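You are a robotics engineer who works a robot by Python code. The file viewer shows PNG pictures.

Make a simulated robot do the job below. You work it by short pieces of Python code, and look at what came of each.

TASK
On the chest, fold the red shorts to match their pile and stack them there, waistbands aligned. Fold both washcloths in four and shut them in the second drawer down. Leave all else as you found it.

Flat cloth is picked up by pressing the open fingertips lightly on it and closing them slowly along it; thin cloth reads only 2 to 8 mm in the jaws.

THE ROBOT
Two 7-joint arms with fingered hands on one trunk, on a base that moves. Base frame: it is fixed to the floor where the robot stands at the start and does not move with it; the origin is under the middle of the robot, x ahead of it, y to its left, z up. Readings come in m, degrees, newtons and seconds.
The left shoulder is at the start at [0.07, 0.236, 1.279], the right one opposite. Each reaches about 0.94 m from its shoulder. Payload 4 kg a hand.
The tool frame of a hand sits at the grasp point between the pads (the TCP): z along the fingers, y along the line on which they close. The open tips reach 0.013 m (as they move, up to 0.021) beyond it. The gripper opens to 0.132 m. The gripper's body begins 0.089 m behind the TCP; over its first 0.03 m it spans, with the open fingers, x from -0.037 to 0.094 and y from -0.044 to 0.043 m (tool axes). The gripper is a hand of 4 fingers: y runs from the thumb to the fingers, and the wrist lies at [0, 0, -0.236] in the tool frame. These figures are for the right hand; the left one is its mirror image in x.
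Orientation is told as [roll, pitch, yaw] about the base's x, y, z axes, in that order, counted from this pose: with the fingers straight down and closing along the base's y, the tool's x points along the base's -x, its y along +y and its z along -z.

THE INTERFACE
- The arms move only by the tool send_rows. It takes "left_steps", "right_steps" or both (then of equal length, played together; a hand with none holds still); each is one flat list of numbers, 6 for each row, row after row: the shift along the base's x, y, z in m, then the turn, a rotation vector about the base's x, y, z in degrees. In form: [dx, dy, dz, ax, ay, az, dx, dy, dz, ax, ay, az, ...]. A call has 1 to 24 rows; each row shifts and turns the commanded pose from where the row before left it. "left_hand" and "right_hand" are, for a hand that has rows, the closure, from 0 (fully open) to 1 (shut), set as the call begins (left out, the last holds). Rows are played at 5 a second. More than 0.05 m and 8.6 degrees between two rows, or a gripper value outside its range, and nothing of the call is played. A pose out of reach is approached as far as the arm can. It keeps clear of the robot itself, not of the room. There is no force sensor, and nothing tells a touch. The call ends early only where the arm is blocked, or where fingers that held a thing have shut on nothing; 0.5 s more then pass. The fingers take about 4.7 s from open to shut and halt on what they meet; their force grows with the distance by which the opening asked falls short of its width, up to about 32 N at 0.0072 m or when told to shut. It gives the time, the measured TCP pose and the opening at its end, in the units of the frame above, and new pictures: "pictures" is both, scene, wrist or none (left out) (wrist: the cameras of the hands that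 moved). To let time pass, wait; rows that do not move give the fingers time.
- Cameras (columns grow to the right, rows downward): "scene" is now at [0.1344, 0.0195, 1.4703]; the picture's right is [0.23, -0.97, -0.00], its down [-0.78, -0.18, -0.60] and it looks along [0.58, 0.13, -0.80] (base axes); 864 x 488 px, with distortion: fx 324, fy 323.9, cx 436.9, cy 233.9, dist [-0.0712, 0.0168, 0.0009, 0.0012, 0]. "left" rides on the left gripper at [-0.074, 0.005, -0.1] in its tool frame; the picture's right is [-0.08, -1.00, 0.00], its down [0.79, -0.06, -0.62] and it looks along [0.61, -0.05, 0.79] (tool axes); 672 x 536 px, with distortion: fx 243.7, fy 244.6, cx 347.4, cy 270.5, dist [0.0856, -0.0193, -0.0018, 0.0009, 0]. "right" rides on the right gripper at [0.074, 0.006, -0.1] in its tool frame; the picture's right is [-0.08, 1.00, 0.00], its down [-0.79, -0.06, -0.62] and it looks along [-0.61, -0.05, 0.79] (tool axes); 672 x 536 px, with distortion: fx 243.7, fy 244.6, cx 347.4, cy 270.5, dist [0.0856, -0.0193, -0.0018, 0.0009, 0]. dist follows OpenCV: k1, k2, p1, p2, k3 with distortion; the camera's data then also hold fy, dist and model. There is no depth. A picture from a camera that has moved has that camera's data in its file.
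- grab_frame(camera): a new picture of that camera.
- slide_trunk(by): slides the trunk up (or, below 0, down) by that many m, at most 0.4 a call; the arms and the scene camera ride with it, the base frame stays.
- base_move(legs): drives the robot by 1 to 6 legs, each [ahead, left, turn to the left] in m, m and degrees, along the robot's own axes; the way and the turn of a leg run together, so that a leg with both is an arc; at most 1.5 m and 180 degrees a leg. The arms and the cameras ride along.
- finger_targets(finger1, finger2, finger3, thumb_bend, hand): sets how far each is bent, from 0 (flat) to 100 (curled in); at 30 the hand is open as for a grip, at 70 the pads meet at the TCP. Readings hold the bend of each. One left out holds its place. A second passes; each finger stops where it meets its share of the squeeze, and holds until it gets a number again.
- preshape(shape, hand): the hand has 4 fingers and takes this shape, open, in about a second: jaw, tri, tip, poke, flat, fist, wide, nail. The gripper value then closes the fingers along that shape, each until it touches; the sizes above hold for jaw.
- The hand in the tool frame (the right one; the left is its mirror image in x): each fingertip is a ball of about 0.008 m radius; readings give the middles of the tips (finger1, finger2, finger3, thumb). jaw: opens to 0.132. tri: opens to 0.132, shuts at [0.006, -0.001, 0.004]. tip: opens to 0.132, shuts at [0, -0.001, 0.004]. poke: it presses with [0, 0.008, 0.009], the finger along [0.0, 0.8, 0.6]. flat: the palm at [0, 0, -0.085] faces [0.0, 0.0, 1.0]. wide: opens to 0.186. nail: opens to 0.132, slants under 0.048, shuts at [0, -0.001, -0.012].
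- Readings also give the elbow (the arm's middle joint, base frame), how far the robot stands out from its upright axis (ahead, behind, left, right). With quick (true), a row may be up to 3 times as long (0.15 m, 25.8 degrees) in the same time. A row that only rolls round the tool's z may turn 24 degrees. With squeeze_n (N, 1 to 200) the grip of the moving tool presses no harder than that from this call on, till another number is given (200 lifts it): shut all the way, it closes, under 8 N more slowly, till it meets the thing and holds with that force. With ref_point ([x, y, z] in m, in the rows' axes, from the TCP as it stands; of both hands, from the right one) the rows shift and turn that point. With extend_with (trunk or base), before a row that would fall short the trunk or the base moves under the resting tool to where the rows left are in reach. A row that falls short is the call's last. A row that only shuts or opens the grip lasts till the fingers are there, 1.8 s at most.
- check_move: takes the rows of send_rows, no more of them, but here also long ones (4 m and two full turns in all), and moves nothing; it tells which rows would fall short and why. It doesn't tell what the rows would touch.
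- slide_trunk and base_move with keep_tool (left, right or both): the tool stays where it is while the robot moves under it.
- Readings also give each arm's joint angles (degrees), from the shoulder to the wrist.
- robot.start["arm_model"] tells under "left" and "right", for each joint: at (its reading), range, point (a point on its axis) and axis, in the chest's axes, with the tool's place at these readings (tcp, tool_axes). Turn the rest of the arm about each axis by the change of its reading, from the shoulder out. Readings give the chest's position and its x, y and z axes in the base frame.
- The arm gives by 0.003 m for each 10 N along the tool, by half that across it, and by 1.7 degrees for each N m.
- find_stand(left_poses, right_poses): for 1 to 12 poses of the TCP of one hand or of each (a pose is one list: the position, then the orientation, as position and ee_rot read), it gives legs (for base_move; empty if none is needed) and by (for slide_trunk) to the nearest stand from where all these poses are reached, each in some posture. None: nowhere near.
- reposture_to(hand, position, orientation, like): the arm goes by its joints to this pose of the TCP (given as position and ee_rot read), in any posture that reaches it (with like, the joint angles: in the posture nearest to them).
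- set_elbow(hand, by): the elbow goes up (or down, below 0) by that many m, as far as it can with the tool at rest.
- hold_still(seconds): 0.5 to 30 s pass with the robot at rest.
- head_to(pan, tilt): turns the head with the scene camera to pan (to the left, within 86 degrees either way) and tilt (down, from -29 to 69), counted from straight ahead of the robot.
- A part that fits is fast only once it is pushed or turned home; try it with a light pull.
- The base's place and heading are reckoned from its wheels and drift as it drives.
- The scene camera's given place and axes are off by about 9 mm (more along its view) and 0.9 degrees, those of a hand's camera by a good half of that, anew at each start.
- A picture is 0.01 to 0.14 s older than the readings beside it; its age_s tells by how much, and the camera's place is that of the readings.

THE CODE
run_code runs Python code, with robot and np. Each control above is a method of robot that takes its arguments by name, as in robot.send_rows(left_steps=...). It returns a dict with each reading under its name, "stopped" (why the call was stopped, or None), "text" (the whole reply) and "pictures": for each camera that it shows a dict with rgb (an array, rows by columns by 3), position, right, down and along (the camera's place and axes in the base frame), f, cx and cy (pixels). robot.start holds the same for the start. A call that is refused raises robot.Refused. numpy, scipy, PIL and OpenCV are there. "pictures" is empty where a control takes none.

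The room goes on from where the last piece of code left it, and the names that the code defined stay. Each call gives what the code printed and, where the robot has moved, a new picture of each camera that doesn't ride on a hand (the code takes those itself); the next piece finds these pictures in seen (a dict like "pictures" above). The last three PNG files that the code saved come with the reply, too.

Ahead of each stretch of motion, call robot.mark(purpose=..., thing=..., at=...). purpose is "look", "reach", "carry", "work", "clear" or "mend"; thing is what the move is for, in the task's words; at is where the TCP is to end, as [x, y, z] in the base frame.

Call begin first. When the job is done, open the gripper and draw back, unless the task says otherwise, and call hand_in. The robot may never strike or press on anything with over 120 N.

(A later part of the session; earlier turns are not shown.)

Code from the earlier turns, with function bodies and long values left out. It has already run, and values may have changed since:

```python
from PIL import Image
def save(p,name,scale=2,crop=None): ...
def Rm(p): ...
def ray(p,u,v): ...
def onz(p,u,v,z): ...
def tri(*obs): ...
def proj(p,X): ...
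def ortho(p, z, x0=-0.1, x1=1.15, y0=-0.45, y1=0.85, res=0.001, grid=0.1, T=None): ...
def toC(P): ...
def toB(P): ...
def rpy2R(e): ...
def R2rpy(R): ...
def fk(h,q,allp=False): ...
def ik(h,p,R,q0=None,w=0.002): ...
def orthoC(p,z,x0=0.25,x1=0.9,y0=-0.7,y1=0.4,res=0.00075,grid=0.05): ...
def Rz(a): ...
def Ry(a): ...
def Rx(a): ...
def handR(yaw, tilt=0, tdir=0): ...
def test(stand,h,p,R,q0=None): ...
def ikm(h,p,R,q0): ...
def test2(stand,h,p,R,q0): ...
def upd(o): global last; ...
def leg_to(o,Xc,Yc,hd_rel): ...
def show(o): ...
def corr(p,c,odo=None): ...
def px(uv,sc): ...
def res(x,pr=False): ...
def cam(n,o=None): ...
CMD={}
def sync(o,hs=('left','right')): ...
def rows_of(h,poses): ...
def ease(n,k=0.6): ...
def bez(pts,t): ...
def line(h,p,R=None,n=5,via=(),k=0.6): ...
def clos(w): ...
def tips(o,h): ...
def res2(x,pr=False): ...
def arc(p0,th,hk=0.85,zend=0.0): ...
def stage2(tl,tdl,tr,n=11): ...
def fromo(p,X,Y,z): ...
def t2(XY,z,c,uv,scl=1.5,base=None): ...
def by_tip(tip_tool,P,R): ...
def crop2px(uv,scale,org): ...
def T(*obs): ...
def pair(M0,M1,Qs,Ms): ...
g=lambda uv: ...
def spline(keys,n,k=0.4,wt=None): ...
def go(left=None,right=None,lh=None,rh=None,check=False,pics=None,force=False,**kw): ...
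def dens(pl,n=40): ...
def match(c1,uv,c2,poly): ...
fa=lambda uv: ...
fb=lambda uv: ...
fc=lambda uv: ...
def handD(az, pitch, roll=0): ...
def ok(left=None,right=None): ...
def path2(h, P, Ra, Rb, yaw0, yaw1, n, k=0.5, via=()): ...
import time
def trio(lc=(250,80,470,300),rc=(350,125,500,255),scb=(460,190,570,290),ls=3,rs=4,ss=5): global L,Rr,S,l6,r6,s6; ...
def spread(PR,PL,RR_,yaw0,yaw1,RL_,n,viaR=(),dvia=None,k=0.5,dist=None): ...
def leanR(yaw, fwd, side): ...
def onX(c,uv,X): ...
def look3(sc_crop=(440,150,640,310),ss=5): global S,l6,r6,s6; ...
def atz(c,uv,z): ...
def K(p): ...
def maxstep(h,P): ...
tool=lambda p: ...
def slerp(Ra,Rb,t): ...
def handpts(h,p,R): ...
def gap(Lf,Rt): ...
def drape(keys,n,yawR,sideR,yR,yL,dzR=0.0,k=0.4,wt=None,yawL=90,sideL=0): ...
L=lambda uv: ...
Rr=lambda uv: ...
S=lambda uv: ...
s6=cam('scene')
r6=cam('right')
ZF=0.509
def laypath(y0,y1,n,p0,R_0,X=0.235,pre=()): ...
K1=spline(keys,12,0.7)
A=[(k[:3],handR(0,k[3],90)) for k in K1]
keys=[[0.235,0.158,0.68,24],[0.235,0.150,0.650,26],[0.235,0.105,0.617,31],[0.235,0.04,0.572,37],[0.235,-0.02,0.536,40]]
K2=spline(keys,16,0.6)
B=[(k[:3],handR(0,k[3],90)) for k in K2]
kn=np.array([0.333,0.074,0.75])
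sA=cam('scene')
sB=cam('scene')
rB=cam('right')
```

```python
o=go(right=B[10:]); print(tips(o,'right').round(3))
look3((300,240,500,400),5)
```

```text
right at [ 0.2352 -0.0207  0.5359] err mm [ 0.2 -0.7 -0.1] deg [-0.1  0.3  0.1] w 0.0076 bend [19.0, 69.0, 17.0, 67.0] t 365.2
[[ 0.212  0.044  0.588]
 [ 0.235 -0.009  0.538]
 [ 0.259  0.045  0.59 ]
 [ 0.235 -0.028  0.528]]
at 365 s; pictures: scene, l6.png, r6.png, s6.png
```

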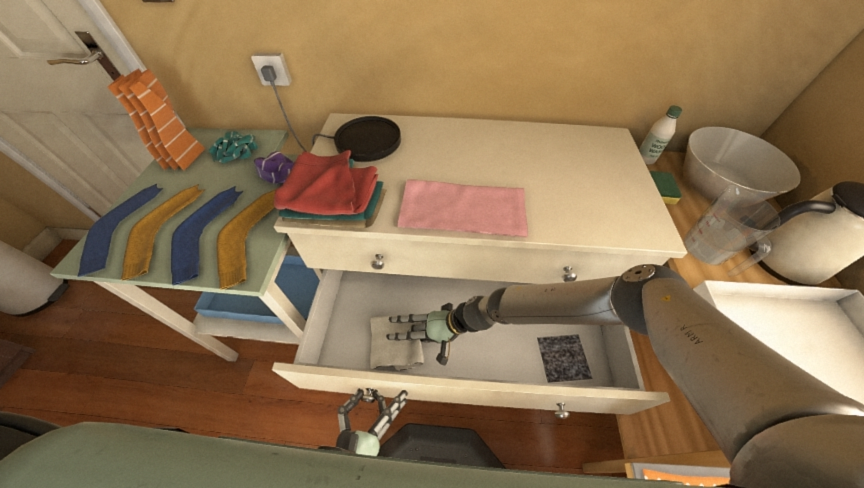

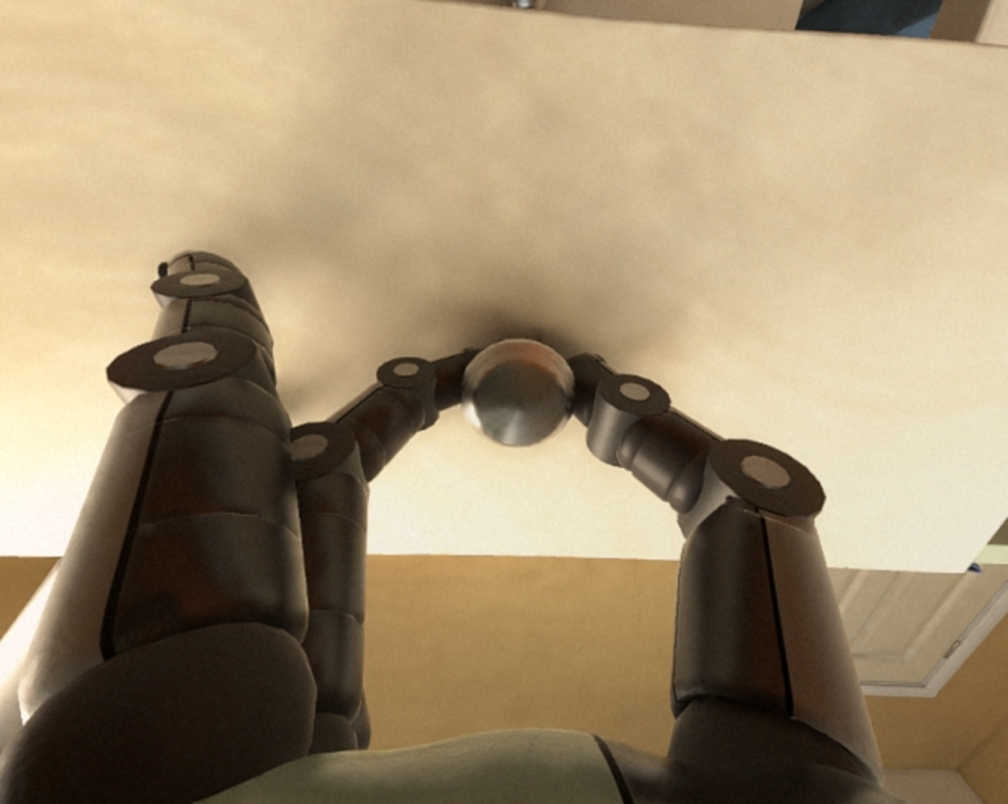

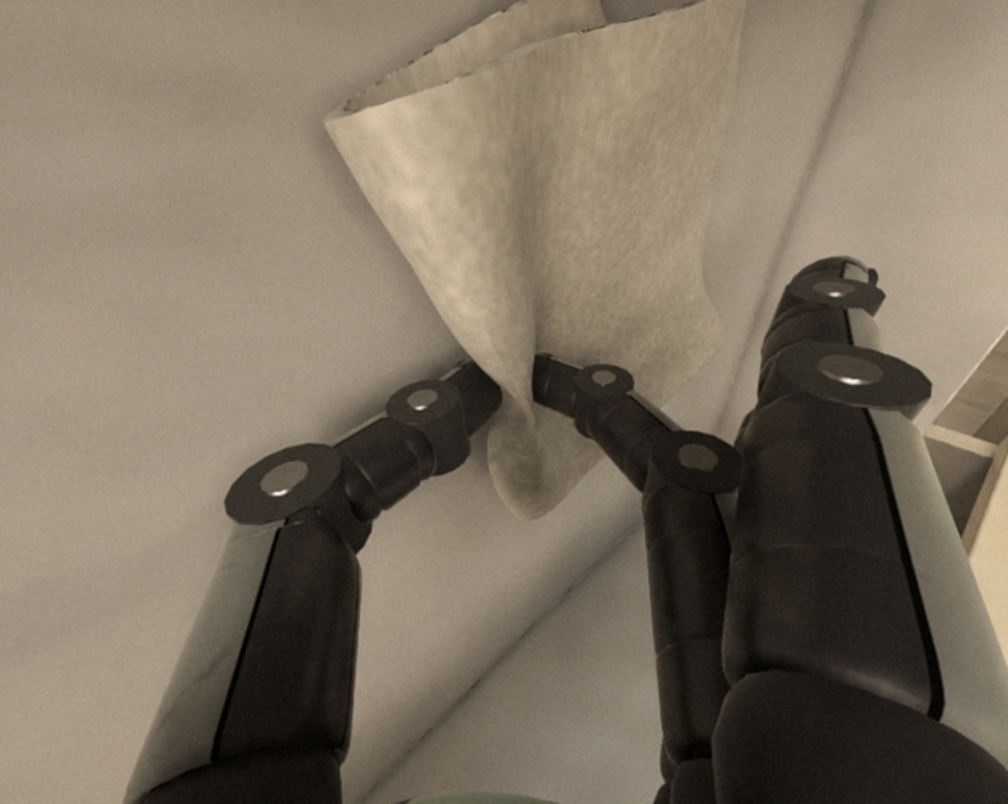

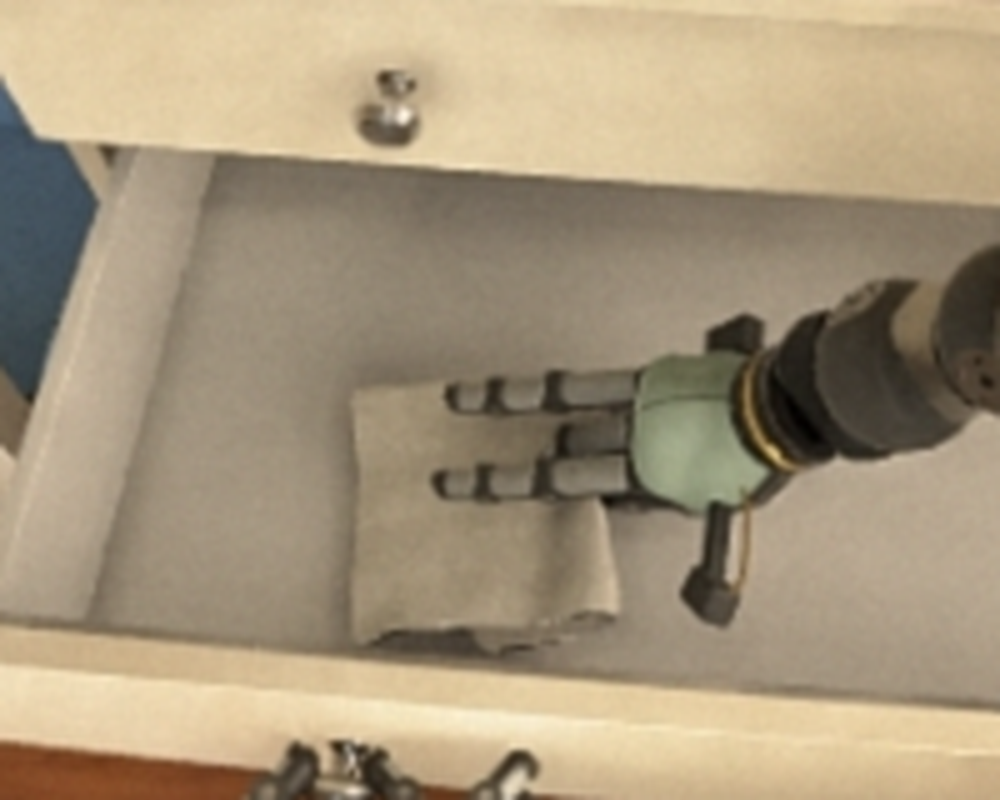

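```python
print(CMD)
look3((250,200,500,400),4)
```

```text
{'left': (array([0.077 , 0.0748, 0.5715]), array([[ 0.2079, -0.    ,  0.9781],
       [-0.    , -1.    , -0.    ],
       [ 0.9781, -0.    , -0.2079]])), 'right': (array([ 0.235, -0.02 ,  0.536]), array([[-1.    , -0.    ,  0.    ],
       [ 0.    ,  0.766 ,  0.6428],
       [-0.    ,  0.6428, -0.766 ]]))}
at 365 s; pictures: l6.png, r6.png, s6.png
```

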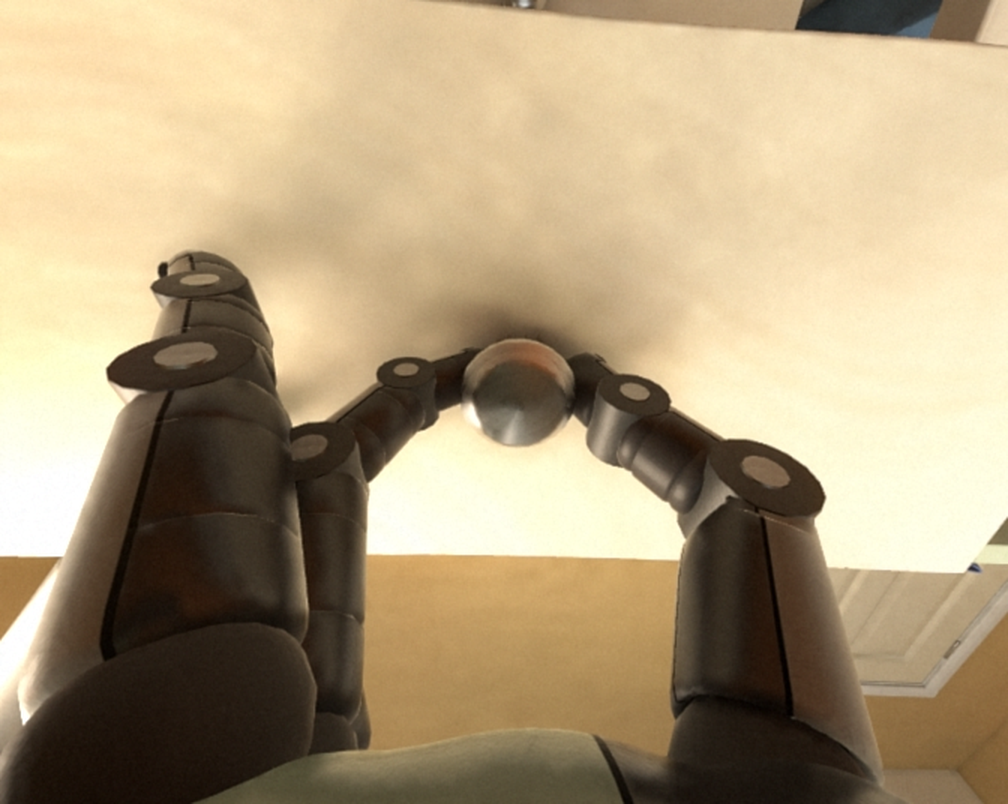

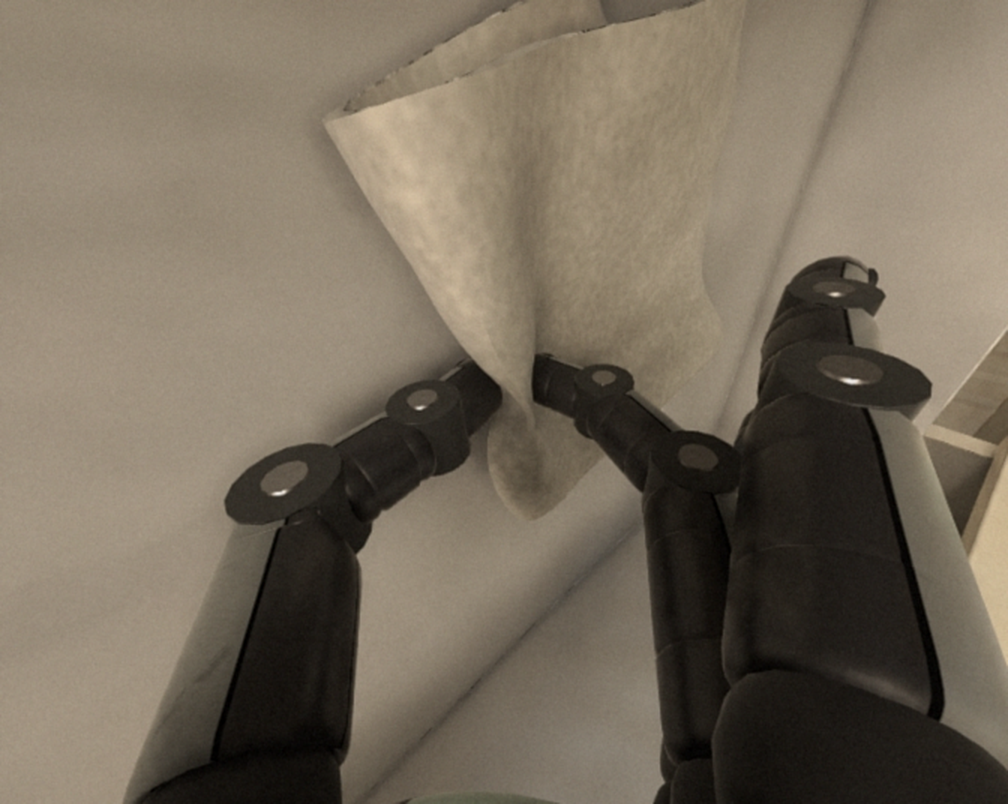

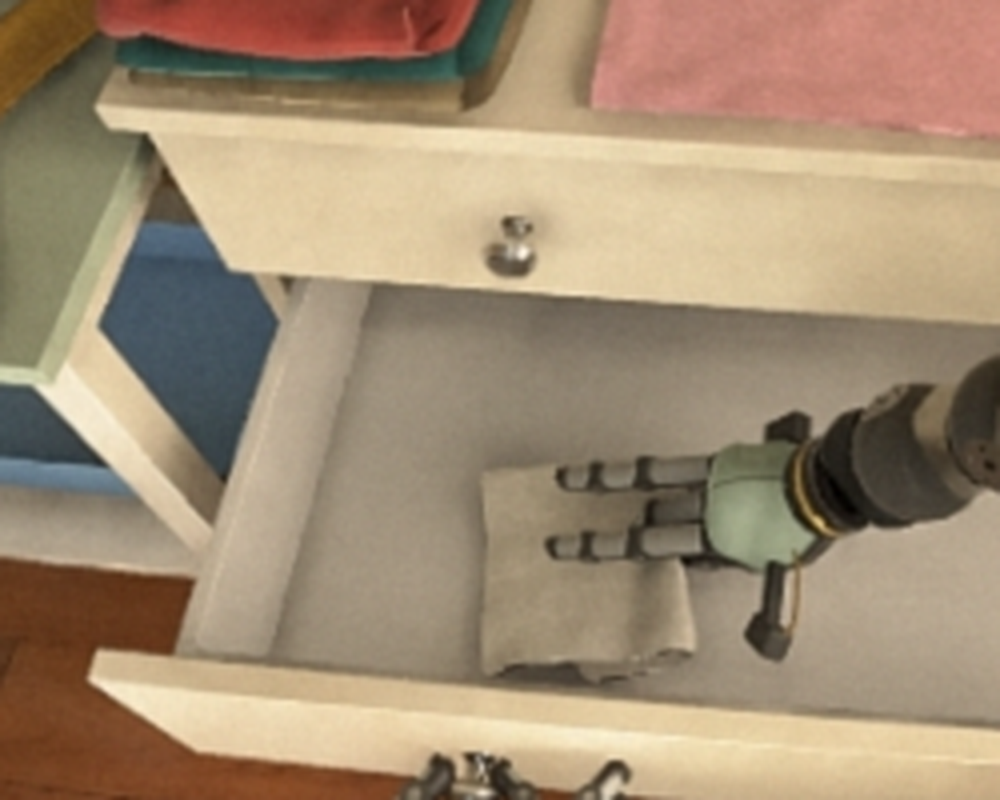

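```python
save(s6,'a.png',12,(360,305,440,380))
save(r6,'b.png',3.5,(200,0,510,130))
print(toC(s6['position']),toC(r6['position']))
for nm,uv in dict(ul=(484,470),ll=(483,672),lr=(695,652),lowc=(592,682),lowc2=(578,664)).items():
    print(nm,atz(s6,S(uv),0.513),atz(s6,S(uv),0.53))
for nm,uv in dict(fold=(325,120),low=(605,22),up=(705,0),far=(720,340),farfold=(530,520)).items():
    print(nm,atz(r6,g(uv),0.513),atz(r6,g(uv),0.53))
```

```text
[-0.073  -0.0983  1.401 ] [ 0.1704 -0.0753  0.6147]
ul [0.289 0.123 0.513] [0.282 0.119 0.53 ]
ll [0.148 0.095 0.513] [0.144 0.091 0.53 ]
lr [ 0.174 -0.044  0.513] [ 0.169 -0.045  0.53 ]
lowc [0.148 0.022 0.513] [0.144 0.02  0.53 ]
lowc2 [0.159 0.033 0.513] [0.155 0.031 0.53 ]
fold [ 0.169 -0.043  0.513] [ 0.169 -0.048  0.53 ]
low [0.154 0.043 0.513] [0.157 0.023 0.53 ]
up [0.149 0.091 0.513] [0.153 0.064 0.53 ]
far [0.309 0.183 0.513] [0.286 0.14  0.53 ]
farfold [ 0.346 -0.002  0.513] [ 0.317 -0.015  0.53 ]
at 365 s; pictures: a.png, b.png
```

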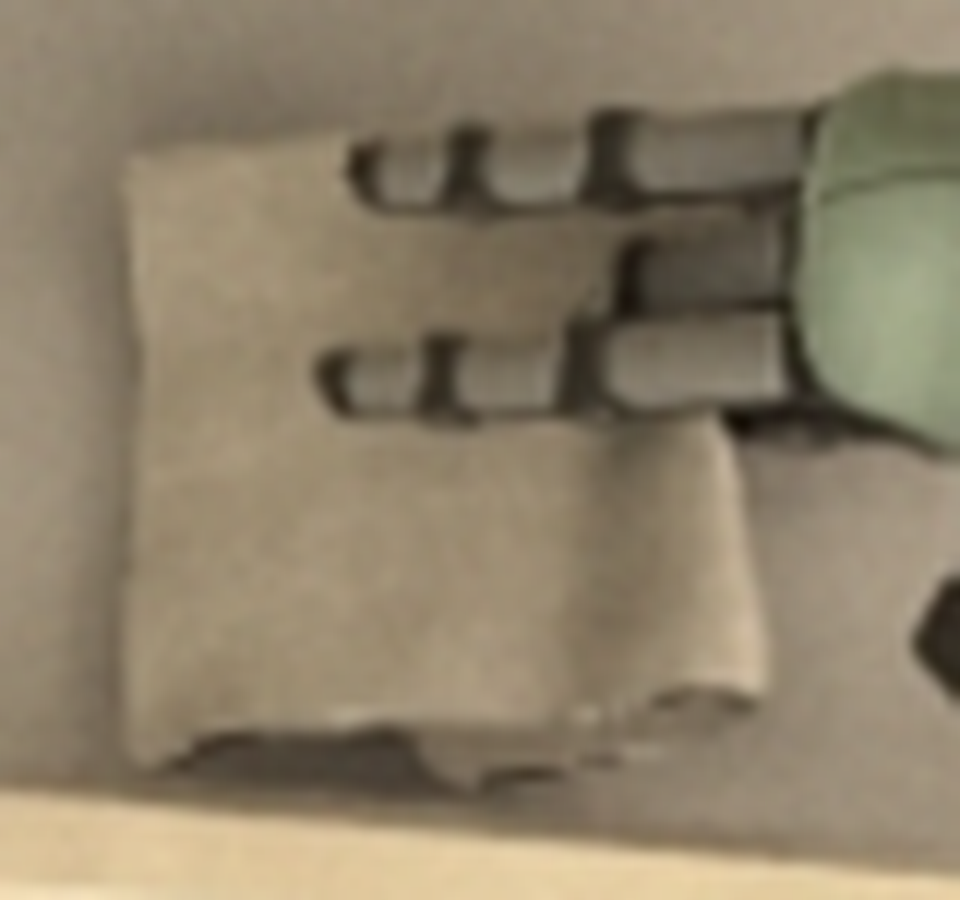

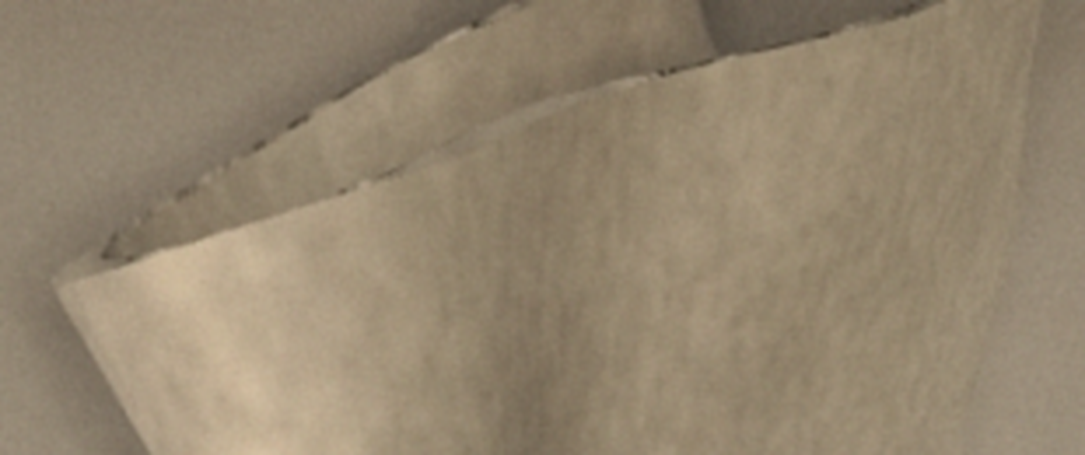

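```python
keys=[(0.235,-0.02,0.536),(0.236,-0.04,0.585),(0.238,-0.08,0.628),(0.24,-0.135,0.64)]
Q=spline(keys,9,0.4)
Ra=CMD['right'][1];Rb=Rz(-5)@handR(0,34,90)
P=[(q,slerp(Ra,Rb,t)) for q,t in zip(Q,ease(9,0.4))]
print(maxstep('right',P),ok(right=P))
robot.mark(purpose='mend',thing='white washcloth',at=list(toB(np.array([0.24,-0.27,0.536]))))
o=go(right=P);show(o)
look3((300,250,500,410),5)
```

```text
[0.024 1.063] every row is in reach
right at [ 0.2404 -0.1362  0.6407] err mm [ 0.4 -1.2  0.7] deg [0.1 0.3 0.2] w 0.0076 bend [19.0, 69.0, 17.0, 67.0] t 367.3
left C [0.0797 0.075  0.5716] rpyC [ -0.5  78.1 179.8] w 0.0237 bend [19.0, 66.0, 16.0, 62.0] q [-23.7, 18.8, -60.9, 68.8, 70.8, 19.0, -50.2]
right C [ 0.2404 -0.1362  0.6407] rpyC [34.1  0.3 -4.8] w 0.0076 bend [19.0, 69.0, 17.0, 67.0] q [71.8, 34.1, -122.2, 96.3, -18.6, -2.1, 58.2]
t 367.3 base C [-0.2053 -0.0992] -0.4 chest z 1.1966
at 368 s; pictures: scene, l6.png, r6.png, s6.png
```

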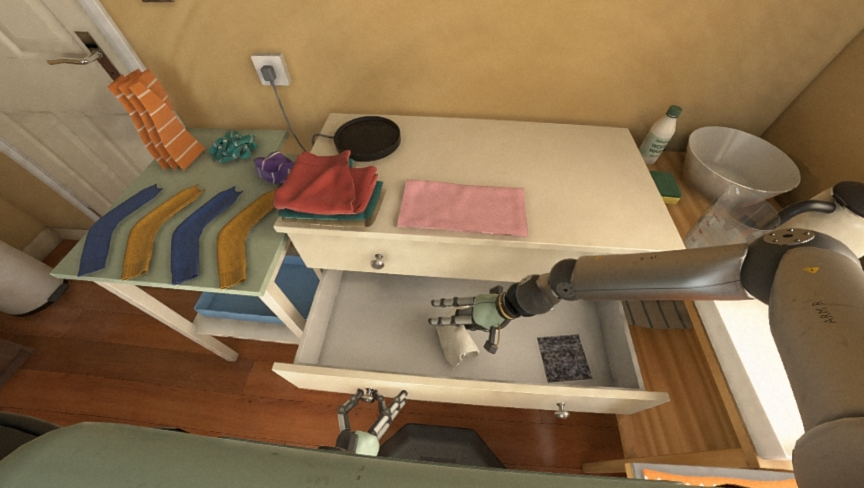

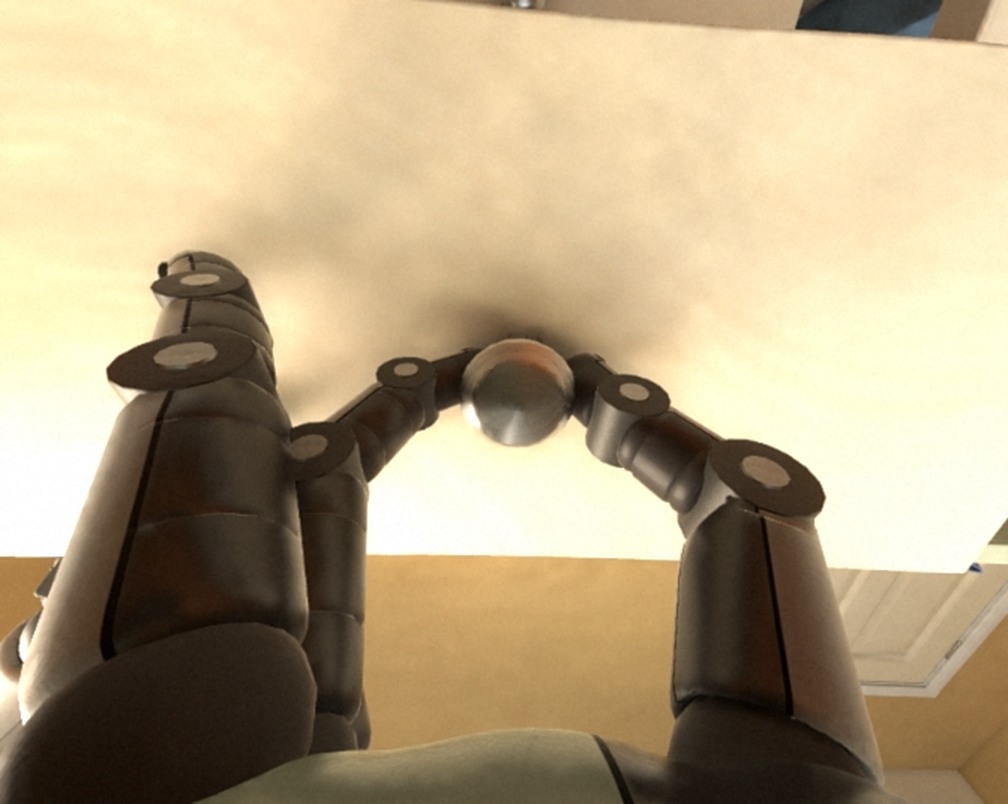

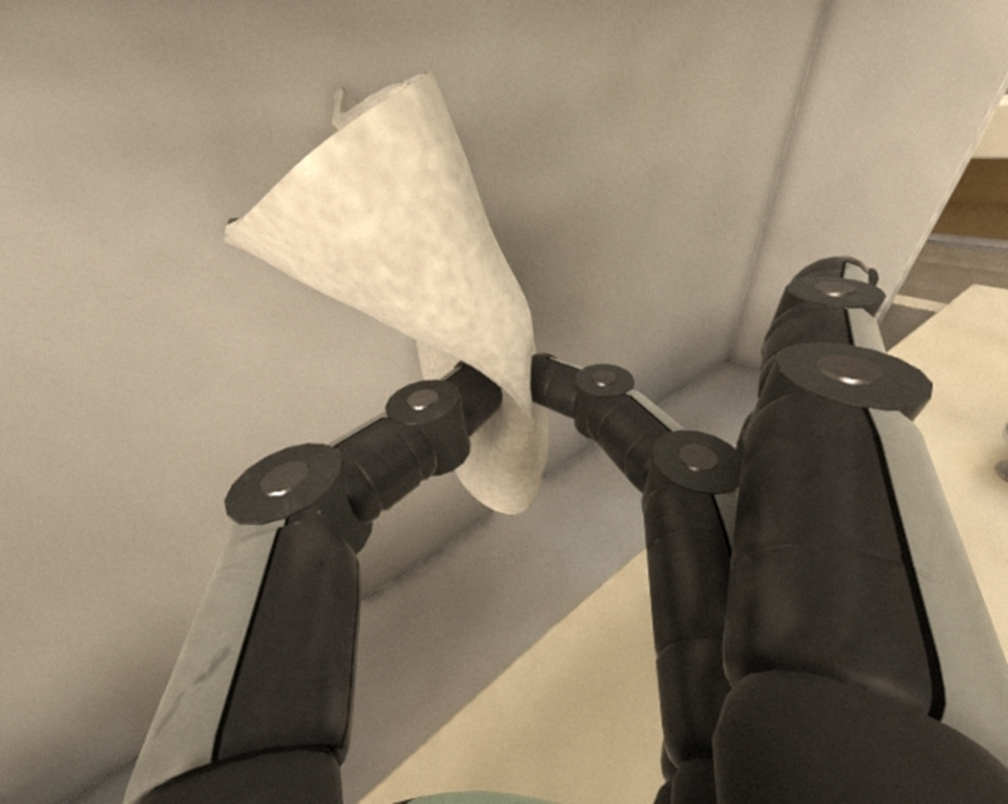

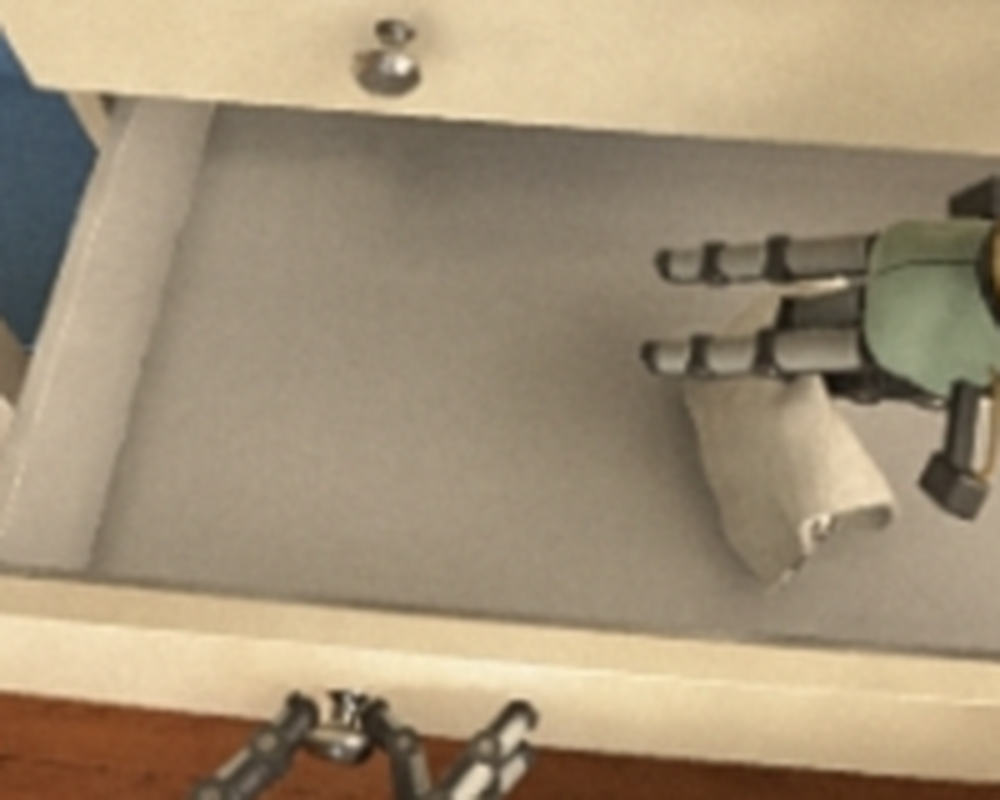

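```python
save(s6,'a.png',14,(425,305,495,375))
save(r6,'b.png',4,(130,30,380,270))
for nm,uv in dict(lc=(770,588),lm=(688,395),fold=(893,512),mid=(808,525)).items():
    print(nm,atz(s6,S(uv),0.513),atz(s6,S(uv),0.56),atz(s6,S(uv),0.60))
for nm,uv in dict(fold=(226,232),low=(340,90),up=(430,73),far=(512,514)).items():
    print(nm,atz(r6,g(uv),0.513),atz(r6,g(uv),0.56),atz(r6,g(uv),0.60))
print(T((s6,S((893,512))),(r6,g((226,232)))))
print(T((s6,S((808,525))),(r6,g((430,73)))))
print(T((s6,S((770,588))),(r6,g((340,90)))))
```

```text
lc [ 0.168 -0.125  0.513] [ 0.156 -0.124  0.56 ] [ 0.145 -0.123  0.6  ]
lm [ 0.271 -0.073  0.513] [ 0.253 -0.075  0.56 ] [ 0.237 -0.076  0.6  ]
fold [ 0.214 -0.19   0.513] [ 0.199 -0.185  0.56 ] [ 0.186 -0.181  0.6  ]
mid [ 0.203 -0.144  0.513] [ 0.189 -0.141  0.56 ] [ 0.176 -0.139  0.6  ]
fold [ 0.201 -0.187  0.513] [ 0.195 -0.185  0.56 ] [ 0.189 -0.183  0.6  ]
low [ 0.165 -0.122  0.513] [ 0.166 -0.134  0.56 ] [ 0.168 -0.144  0.6  ]
up [ 0.164 -0.08   0.513] [ 0.166 -0.102  0.56 ] [ 0.167 -0.12   0.6  ]
far [ 0.493 -0.103  0.513] [ 0.422 -0.119  0.56 ] [ 0.361 -0.133  0.6  ]
(array([ 0.1921, -0.1832,  0.5804]), [0.0004, 0.0004])
(array([ 0.1672, -0.1367,  0.6343]), [0.0019, 0.0019])
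(array([ 0.1652, -0.1247,  0.5245]), [0.0, 0.0])
at 368 s; pictures: a.png, b.png
```

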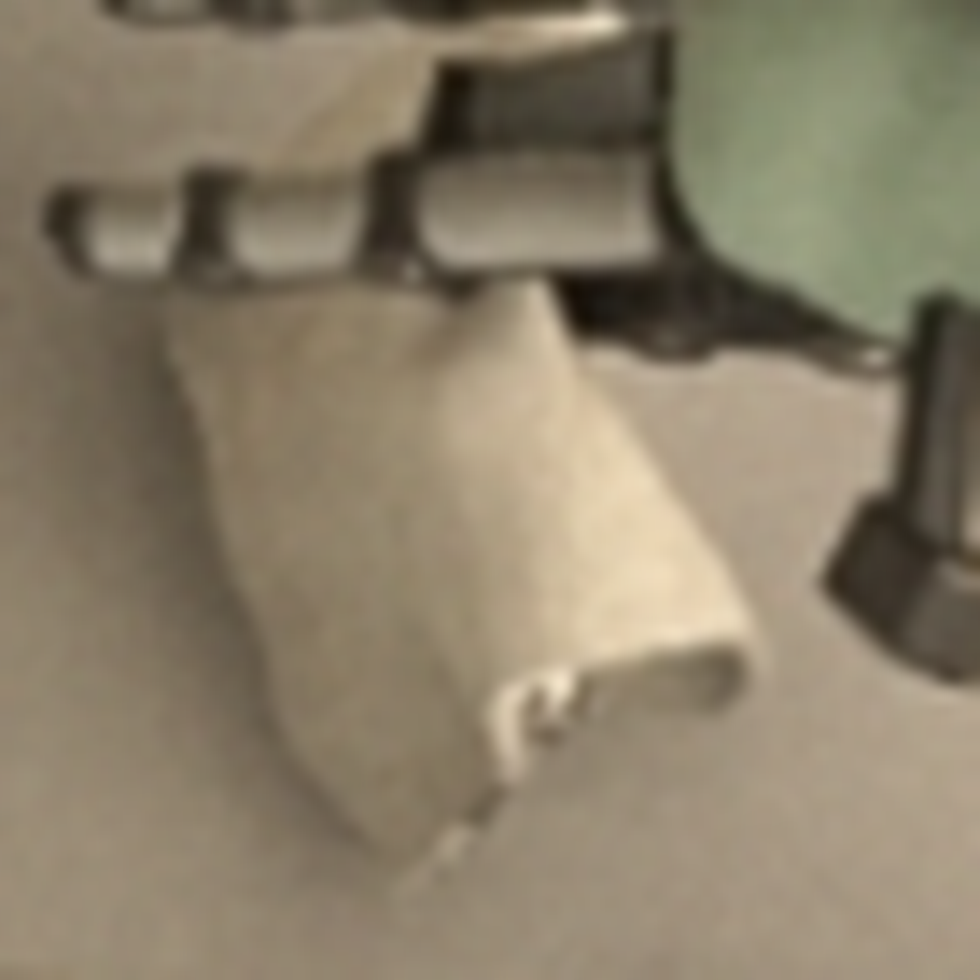

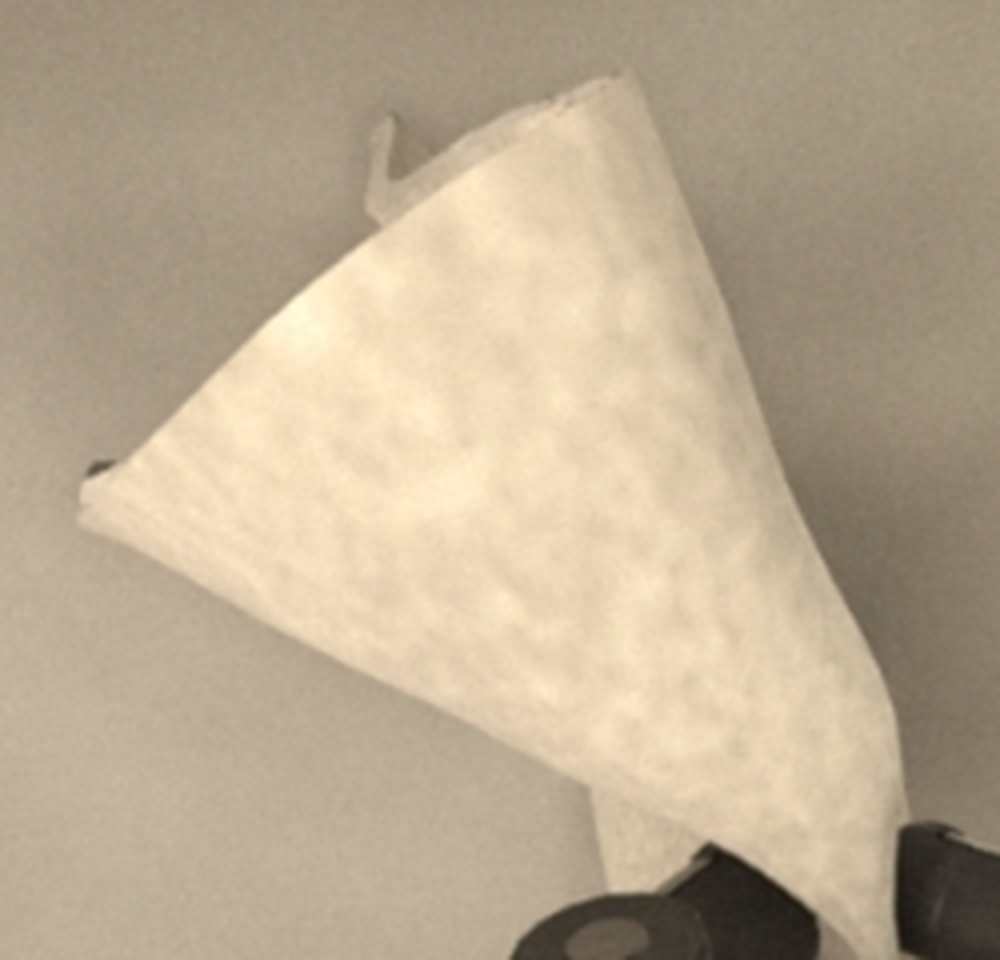

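```python
save(s6,'a.png',10,(525,320,610,395))
for uv in [(537,337),(578,334),(592,379),(546,382)]:
    print(atz(s6,uv,0.512),atz(s6,uv,0.525))
```

```text
[ 0.269 -0.355  0.512] [ 0.264 -0.351  0.525]
[ 0.286 -0.473  0.512] [ 0.28  -0.468  0.525]
[ 0.164 -0.49   0.512] [ 0.161 -0.484  0.525]
[ 0.149 -0.367  0.512] [ 0.146 -0.363  0.525]
at 368 s; pictures: a.png
```

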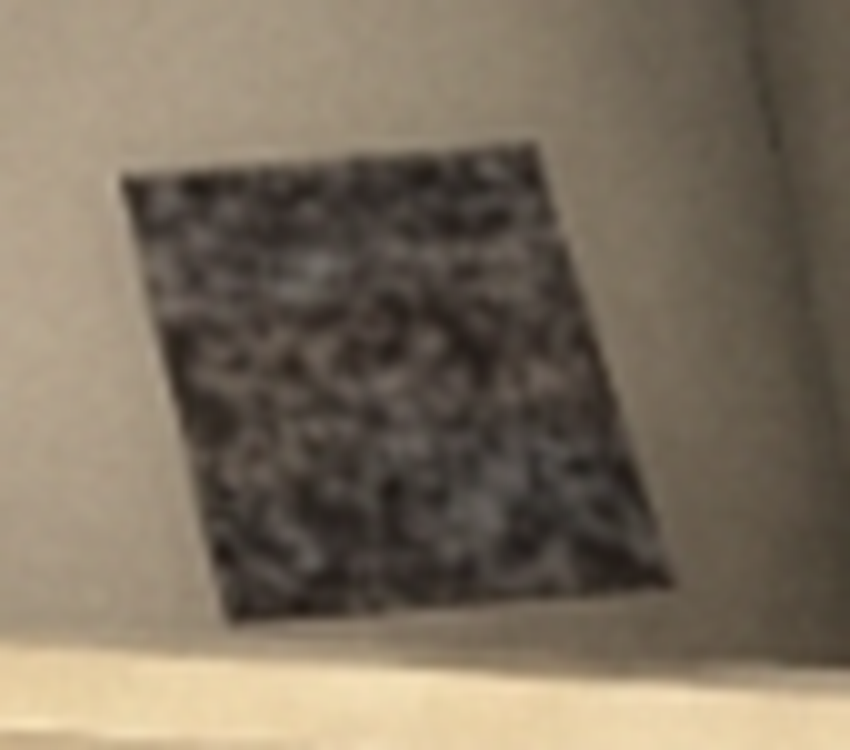

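```python
keys=[(0.24,-0.135,0.64),(0.24,-0.20,0.634),(0.24,-0.252,0.608),(0.24,-0.286,0.567),(0.24,-0.304,0.537)]
Q=spline(keys,13,0.4)
Ra=CMD['right'][1];Rb=Rz(-5)@handR(0,38,90)
P=[(q,slerp(Ra,Rb,t)) for q,t in zip(Q,ease(13,0.4))]
print(maxstep('right',P),ok(right=P))
o=go(right=P);show(o)
look3((420,290,580,410),6)
```

```text
[0.02  0.377] every row is in reach
right at [ 0.2402 -0.3048  0.5373] err mm [ 0.2 -0.8  0.3] deg [-0.1  0.2 -0.1] w 0.0076 bend [19.0, 69.0, 16.0, 67.0] t 371.0
left C [0.0795 0.075  0.5716] rpyC [ -0.7  78.1 179.6] w 0.0237 bend [19.0, 66.0, 16.0, 62.0] q [-23.7, 18.9, -61.0, 68.9, 70.8, 19.0, -50.3]
right C [ 0.2402 -0.3048  0.5373] rpyC [37.9  0.2 -5.1] w 0.0076 bend [19.0, 69.0, 16.0, 67.0] q [57.5, 43.2, -122.1, 72.8, -8.4, 21.6, 39.7]
t 371.0 base C [-0.2054 -0.0993] -0.4 chest z 1.1962
at 371 s; pictures: scene, l6.png, r6.png, s6.png
```

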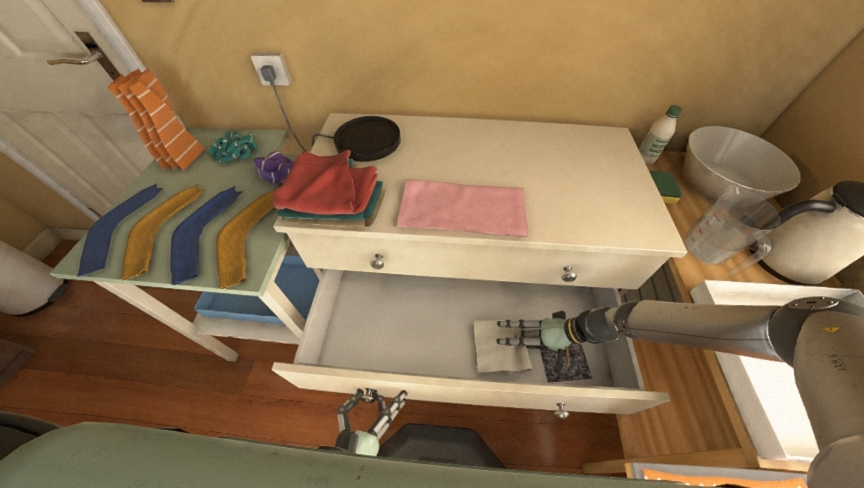

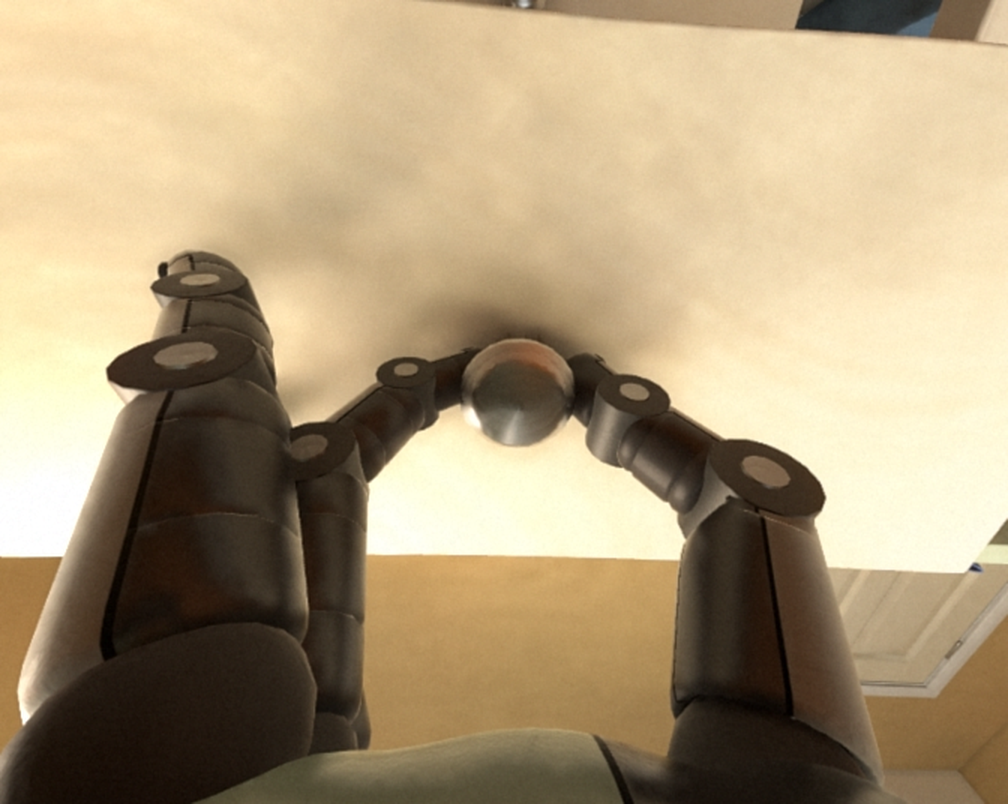

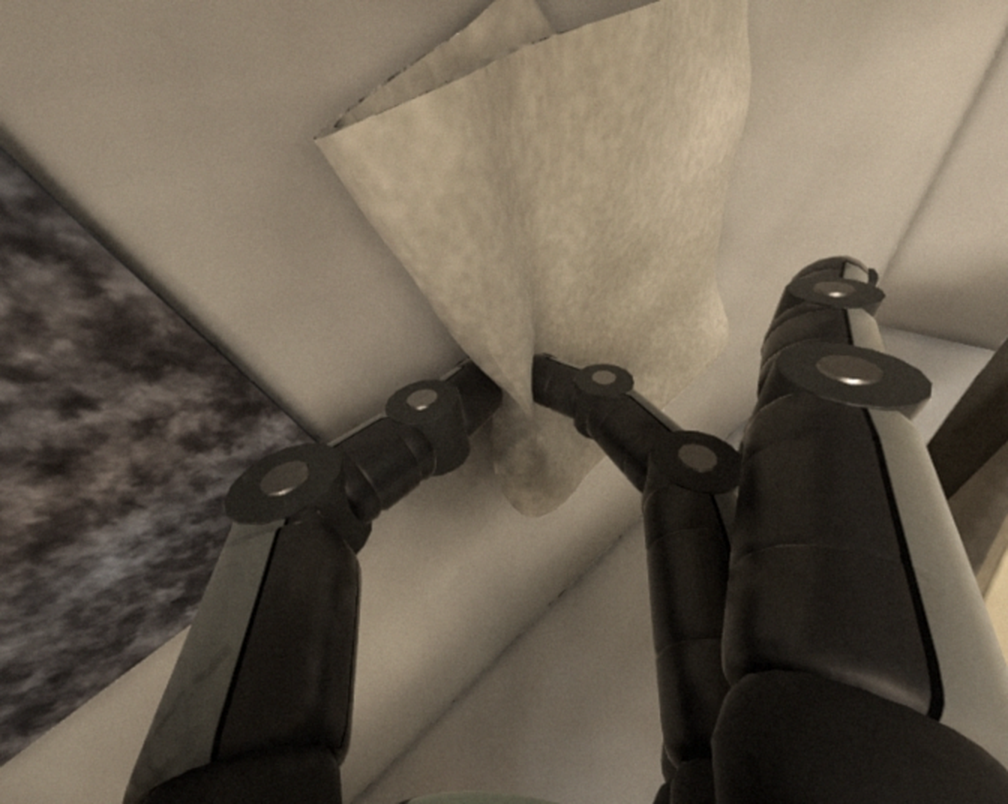

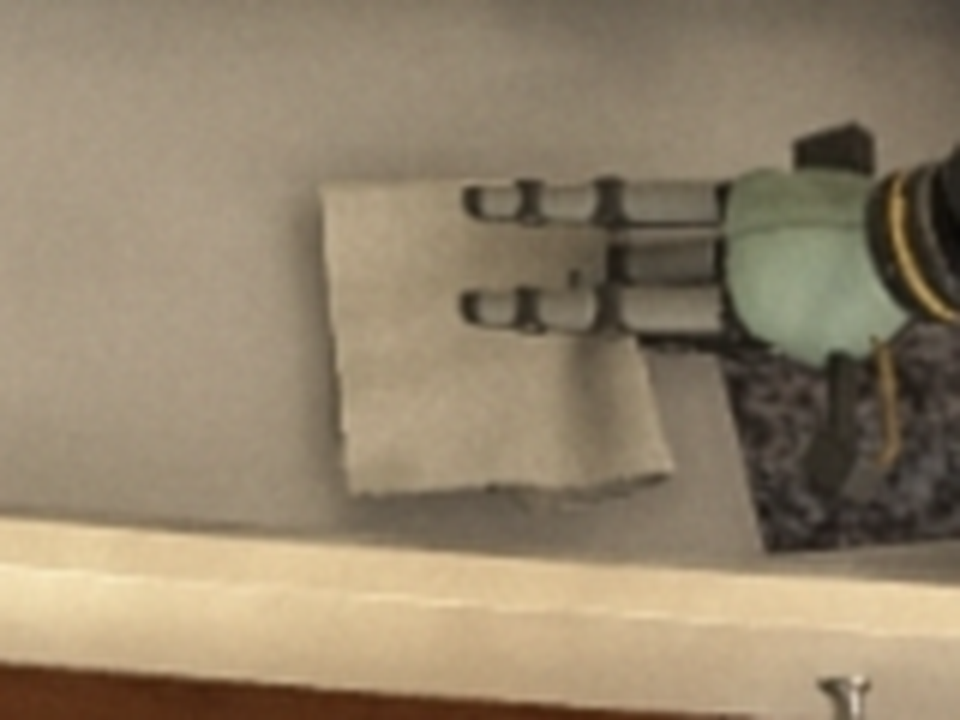

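```python
def enh(p,name,scale,crop,lo=None,hi=None):
    im=Image.fromarray(p['rgb']).crop(crop)
    im=im.resize((int(im.width*scale),int(im.height*scale)),Image.BICUBIC)
    a=np.array(im).astype(float)
    lo=np.percentile(a.mean(2),2) if lo is None else lo;hi=np.percentile(a.mean(2),99) if hi is None else hi
    Image.fromarray(np.clip((a-lo)/(hi-lo)*235+10,0,255).astype(np.uint8)).save(name)
def avg(name,n=6):
    ps=[cam(name) for _ in range(n)];p=dict(ps[0]);p['rgb']=np.mean([q['rgb'] for q in ps],0).round().astype(np.uint8);return p
sa=avg('scene');ra=avg('right')
enh(sa,'a.png',13,(465,312,542,382),70,190)
enh(ra,'b.png',3.3,(195,0,510,260),60,170)
for nm,uv in dict(fold=(316,138),k0=(495,0),k1=(535,0),k2=(555,33),up=(655,0)).items():
    print(nm,atz(r6,g(uv),0.515),atz(r6,g(uv),0.525))
for nm,uv in dict(ul=(321,184),ll=(353,497),lr=(675,470),k=(530,508),k2=(500,490)).items():
    print(nm,atz(s6,S(uv),0.515),atz(s6,S(uv),0.53))
print(T((s6,S((675,470))),(r6,g((316,138)))))
```

```text
fold [ 0.175 -0.325  0.515] [ 0.174 -0.327  0.525]
k0 [ 0.159 -0.275  0.515] [ 0.16  -0.282  0.525]
k1 [ 0.16  -0.263  0.515] [ 0.161 -0.271  0.525]
k2 [ 0.165 -0.257  0.515] [ 0.166 -0.266  0.525]
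up [ 0.163 -0.218  0.515] [ 0.164 -0.231  0.525]
ul [ 0.303 -0.174  0.515] [ 0.297 -0.173  0.53 ]
ll [ 0.159 -0.191  0.515] [ 0.155 -0.189  0.53 ]
lr [ 0.181 -0.333  0.515] [ 0.177 -0.329  0.53 ]
k [ 0.161 -0.268  0.515] [ 0.157 -0.265  0.53 ]
k2 [ 0.167 -0.255  0.515] [ 0.163 -0.252  0.53 ]
(array([ 0.1751, -0.3286,  0.5326]), [0.0012, 0.0012])
at 371 s; pictures: a.png, b.png
```

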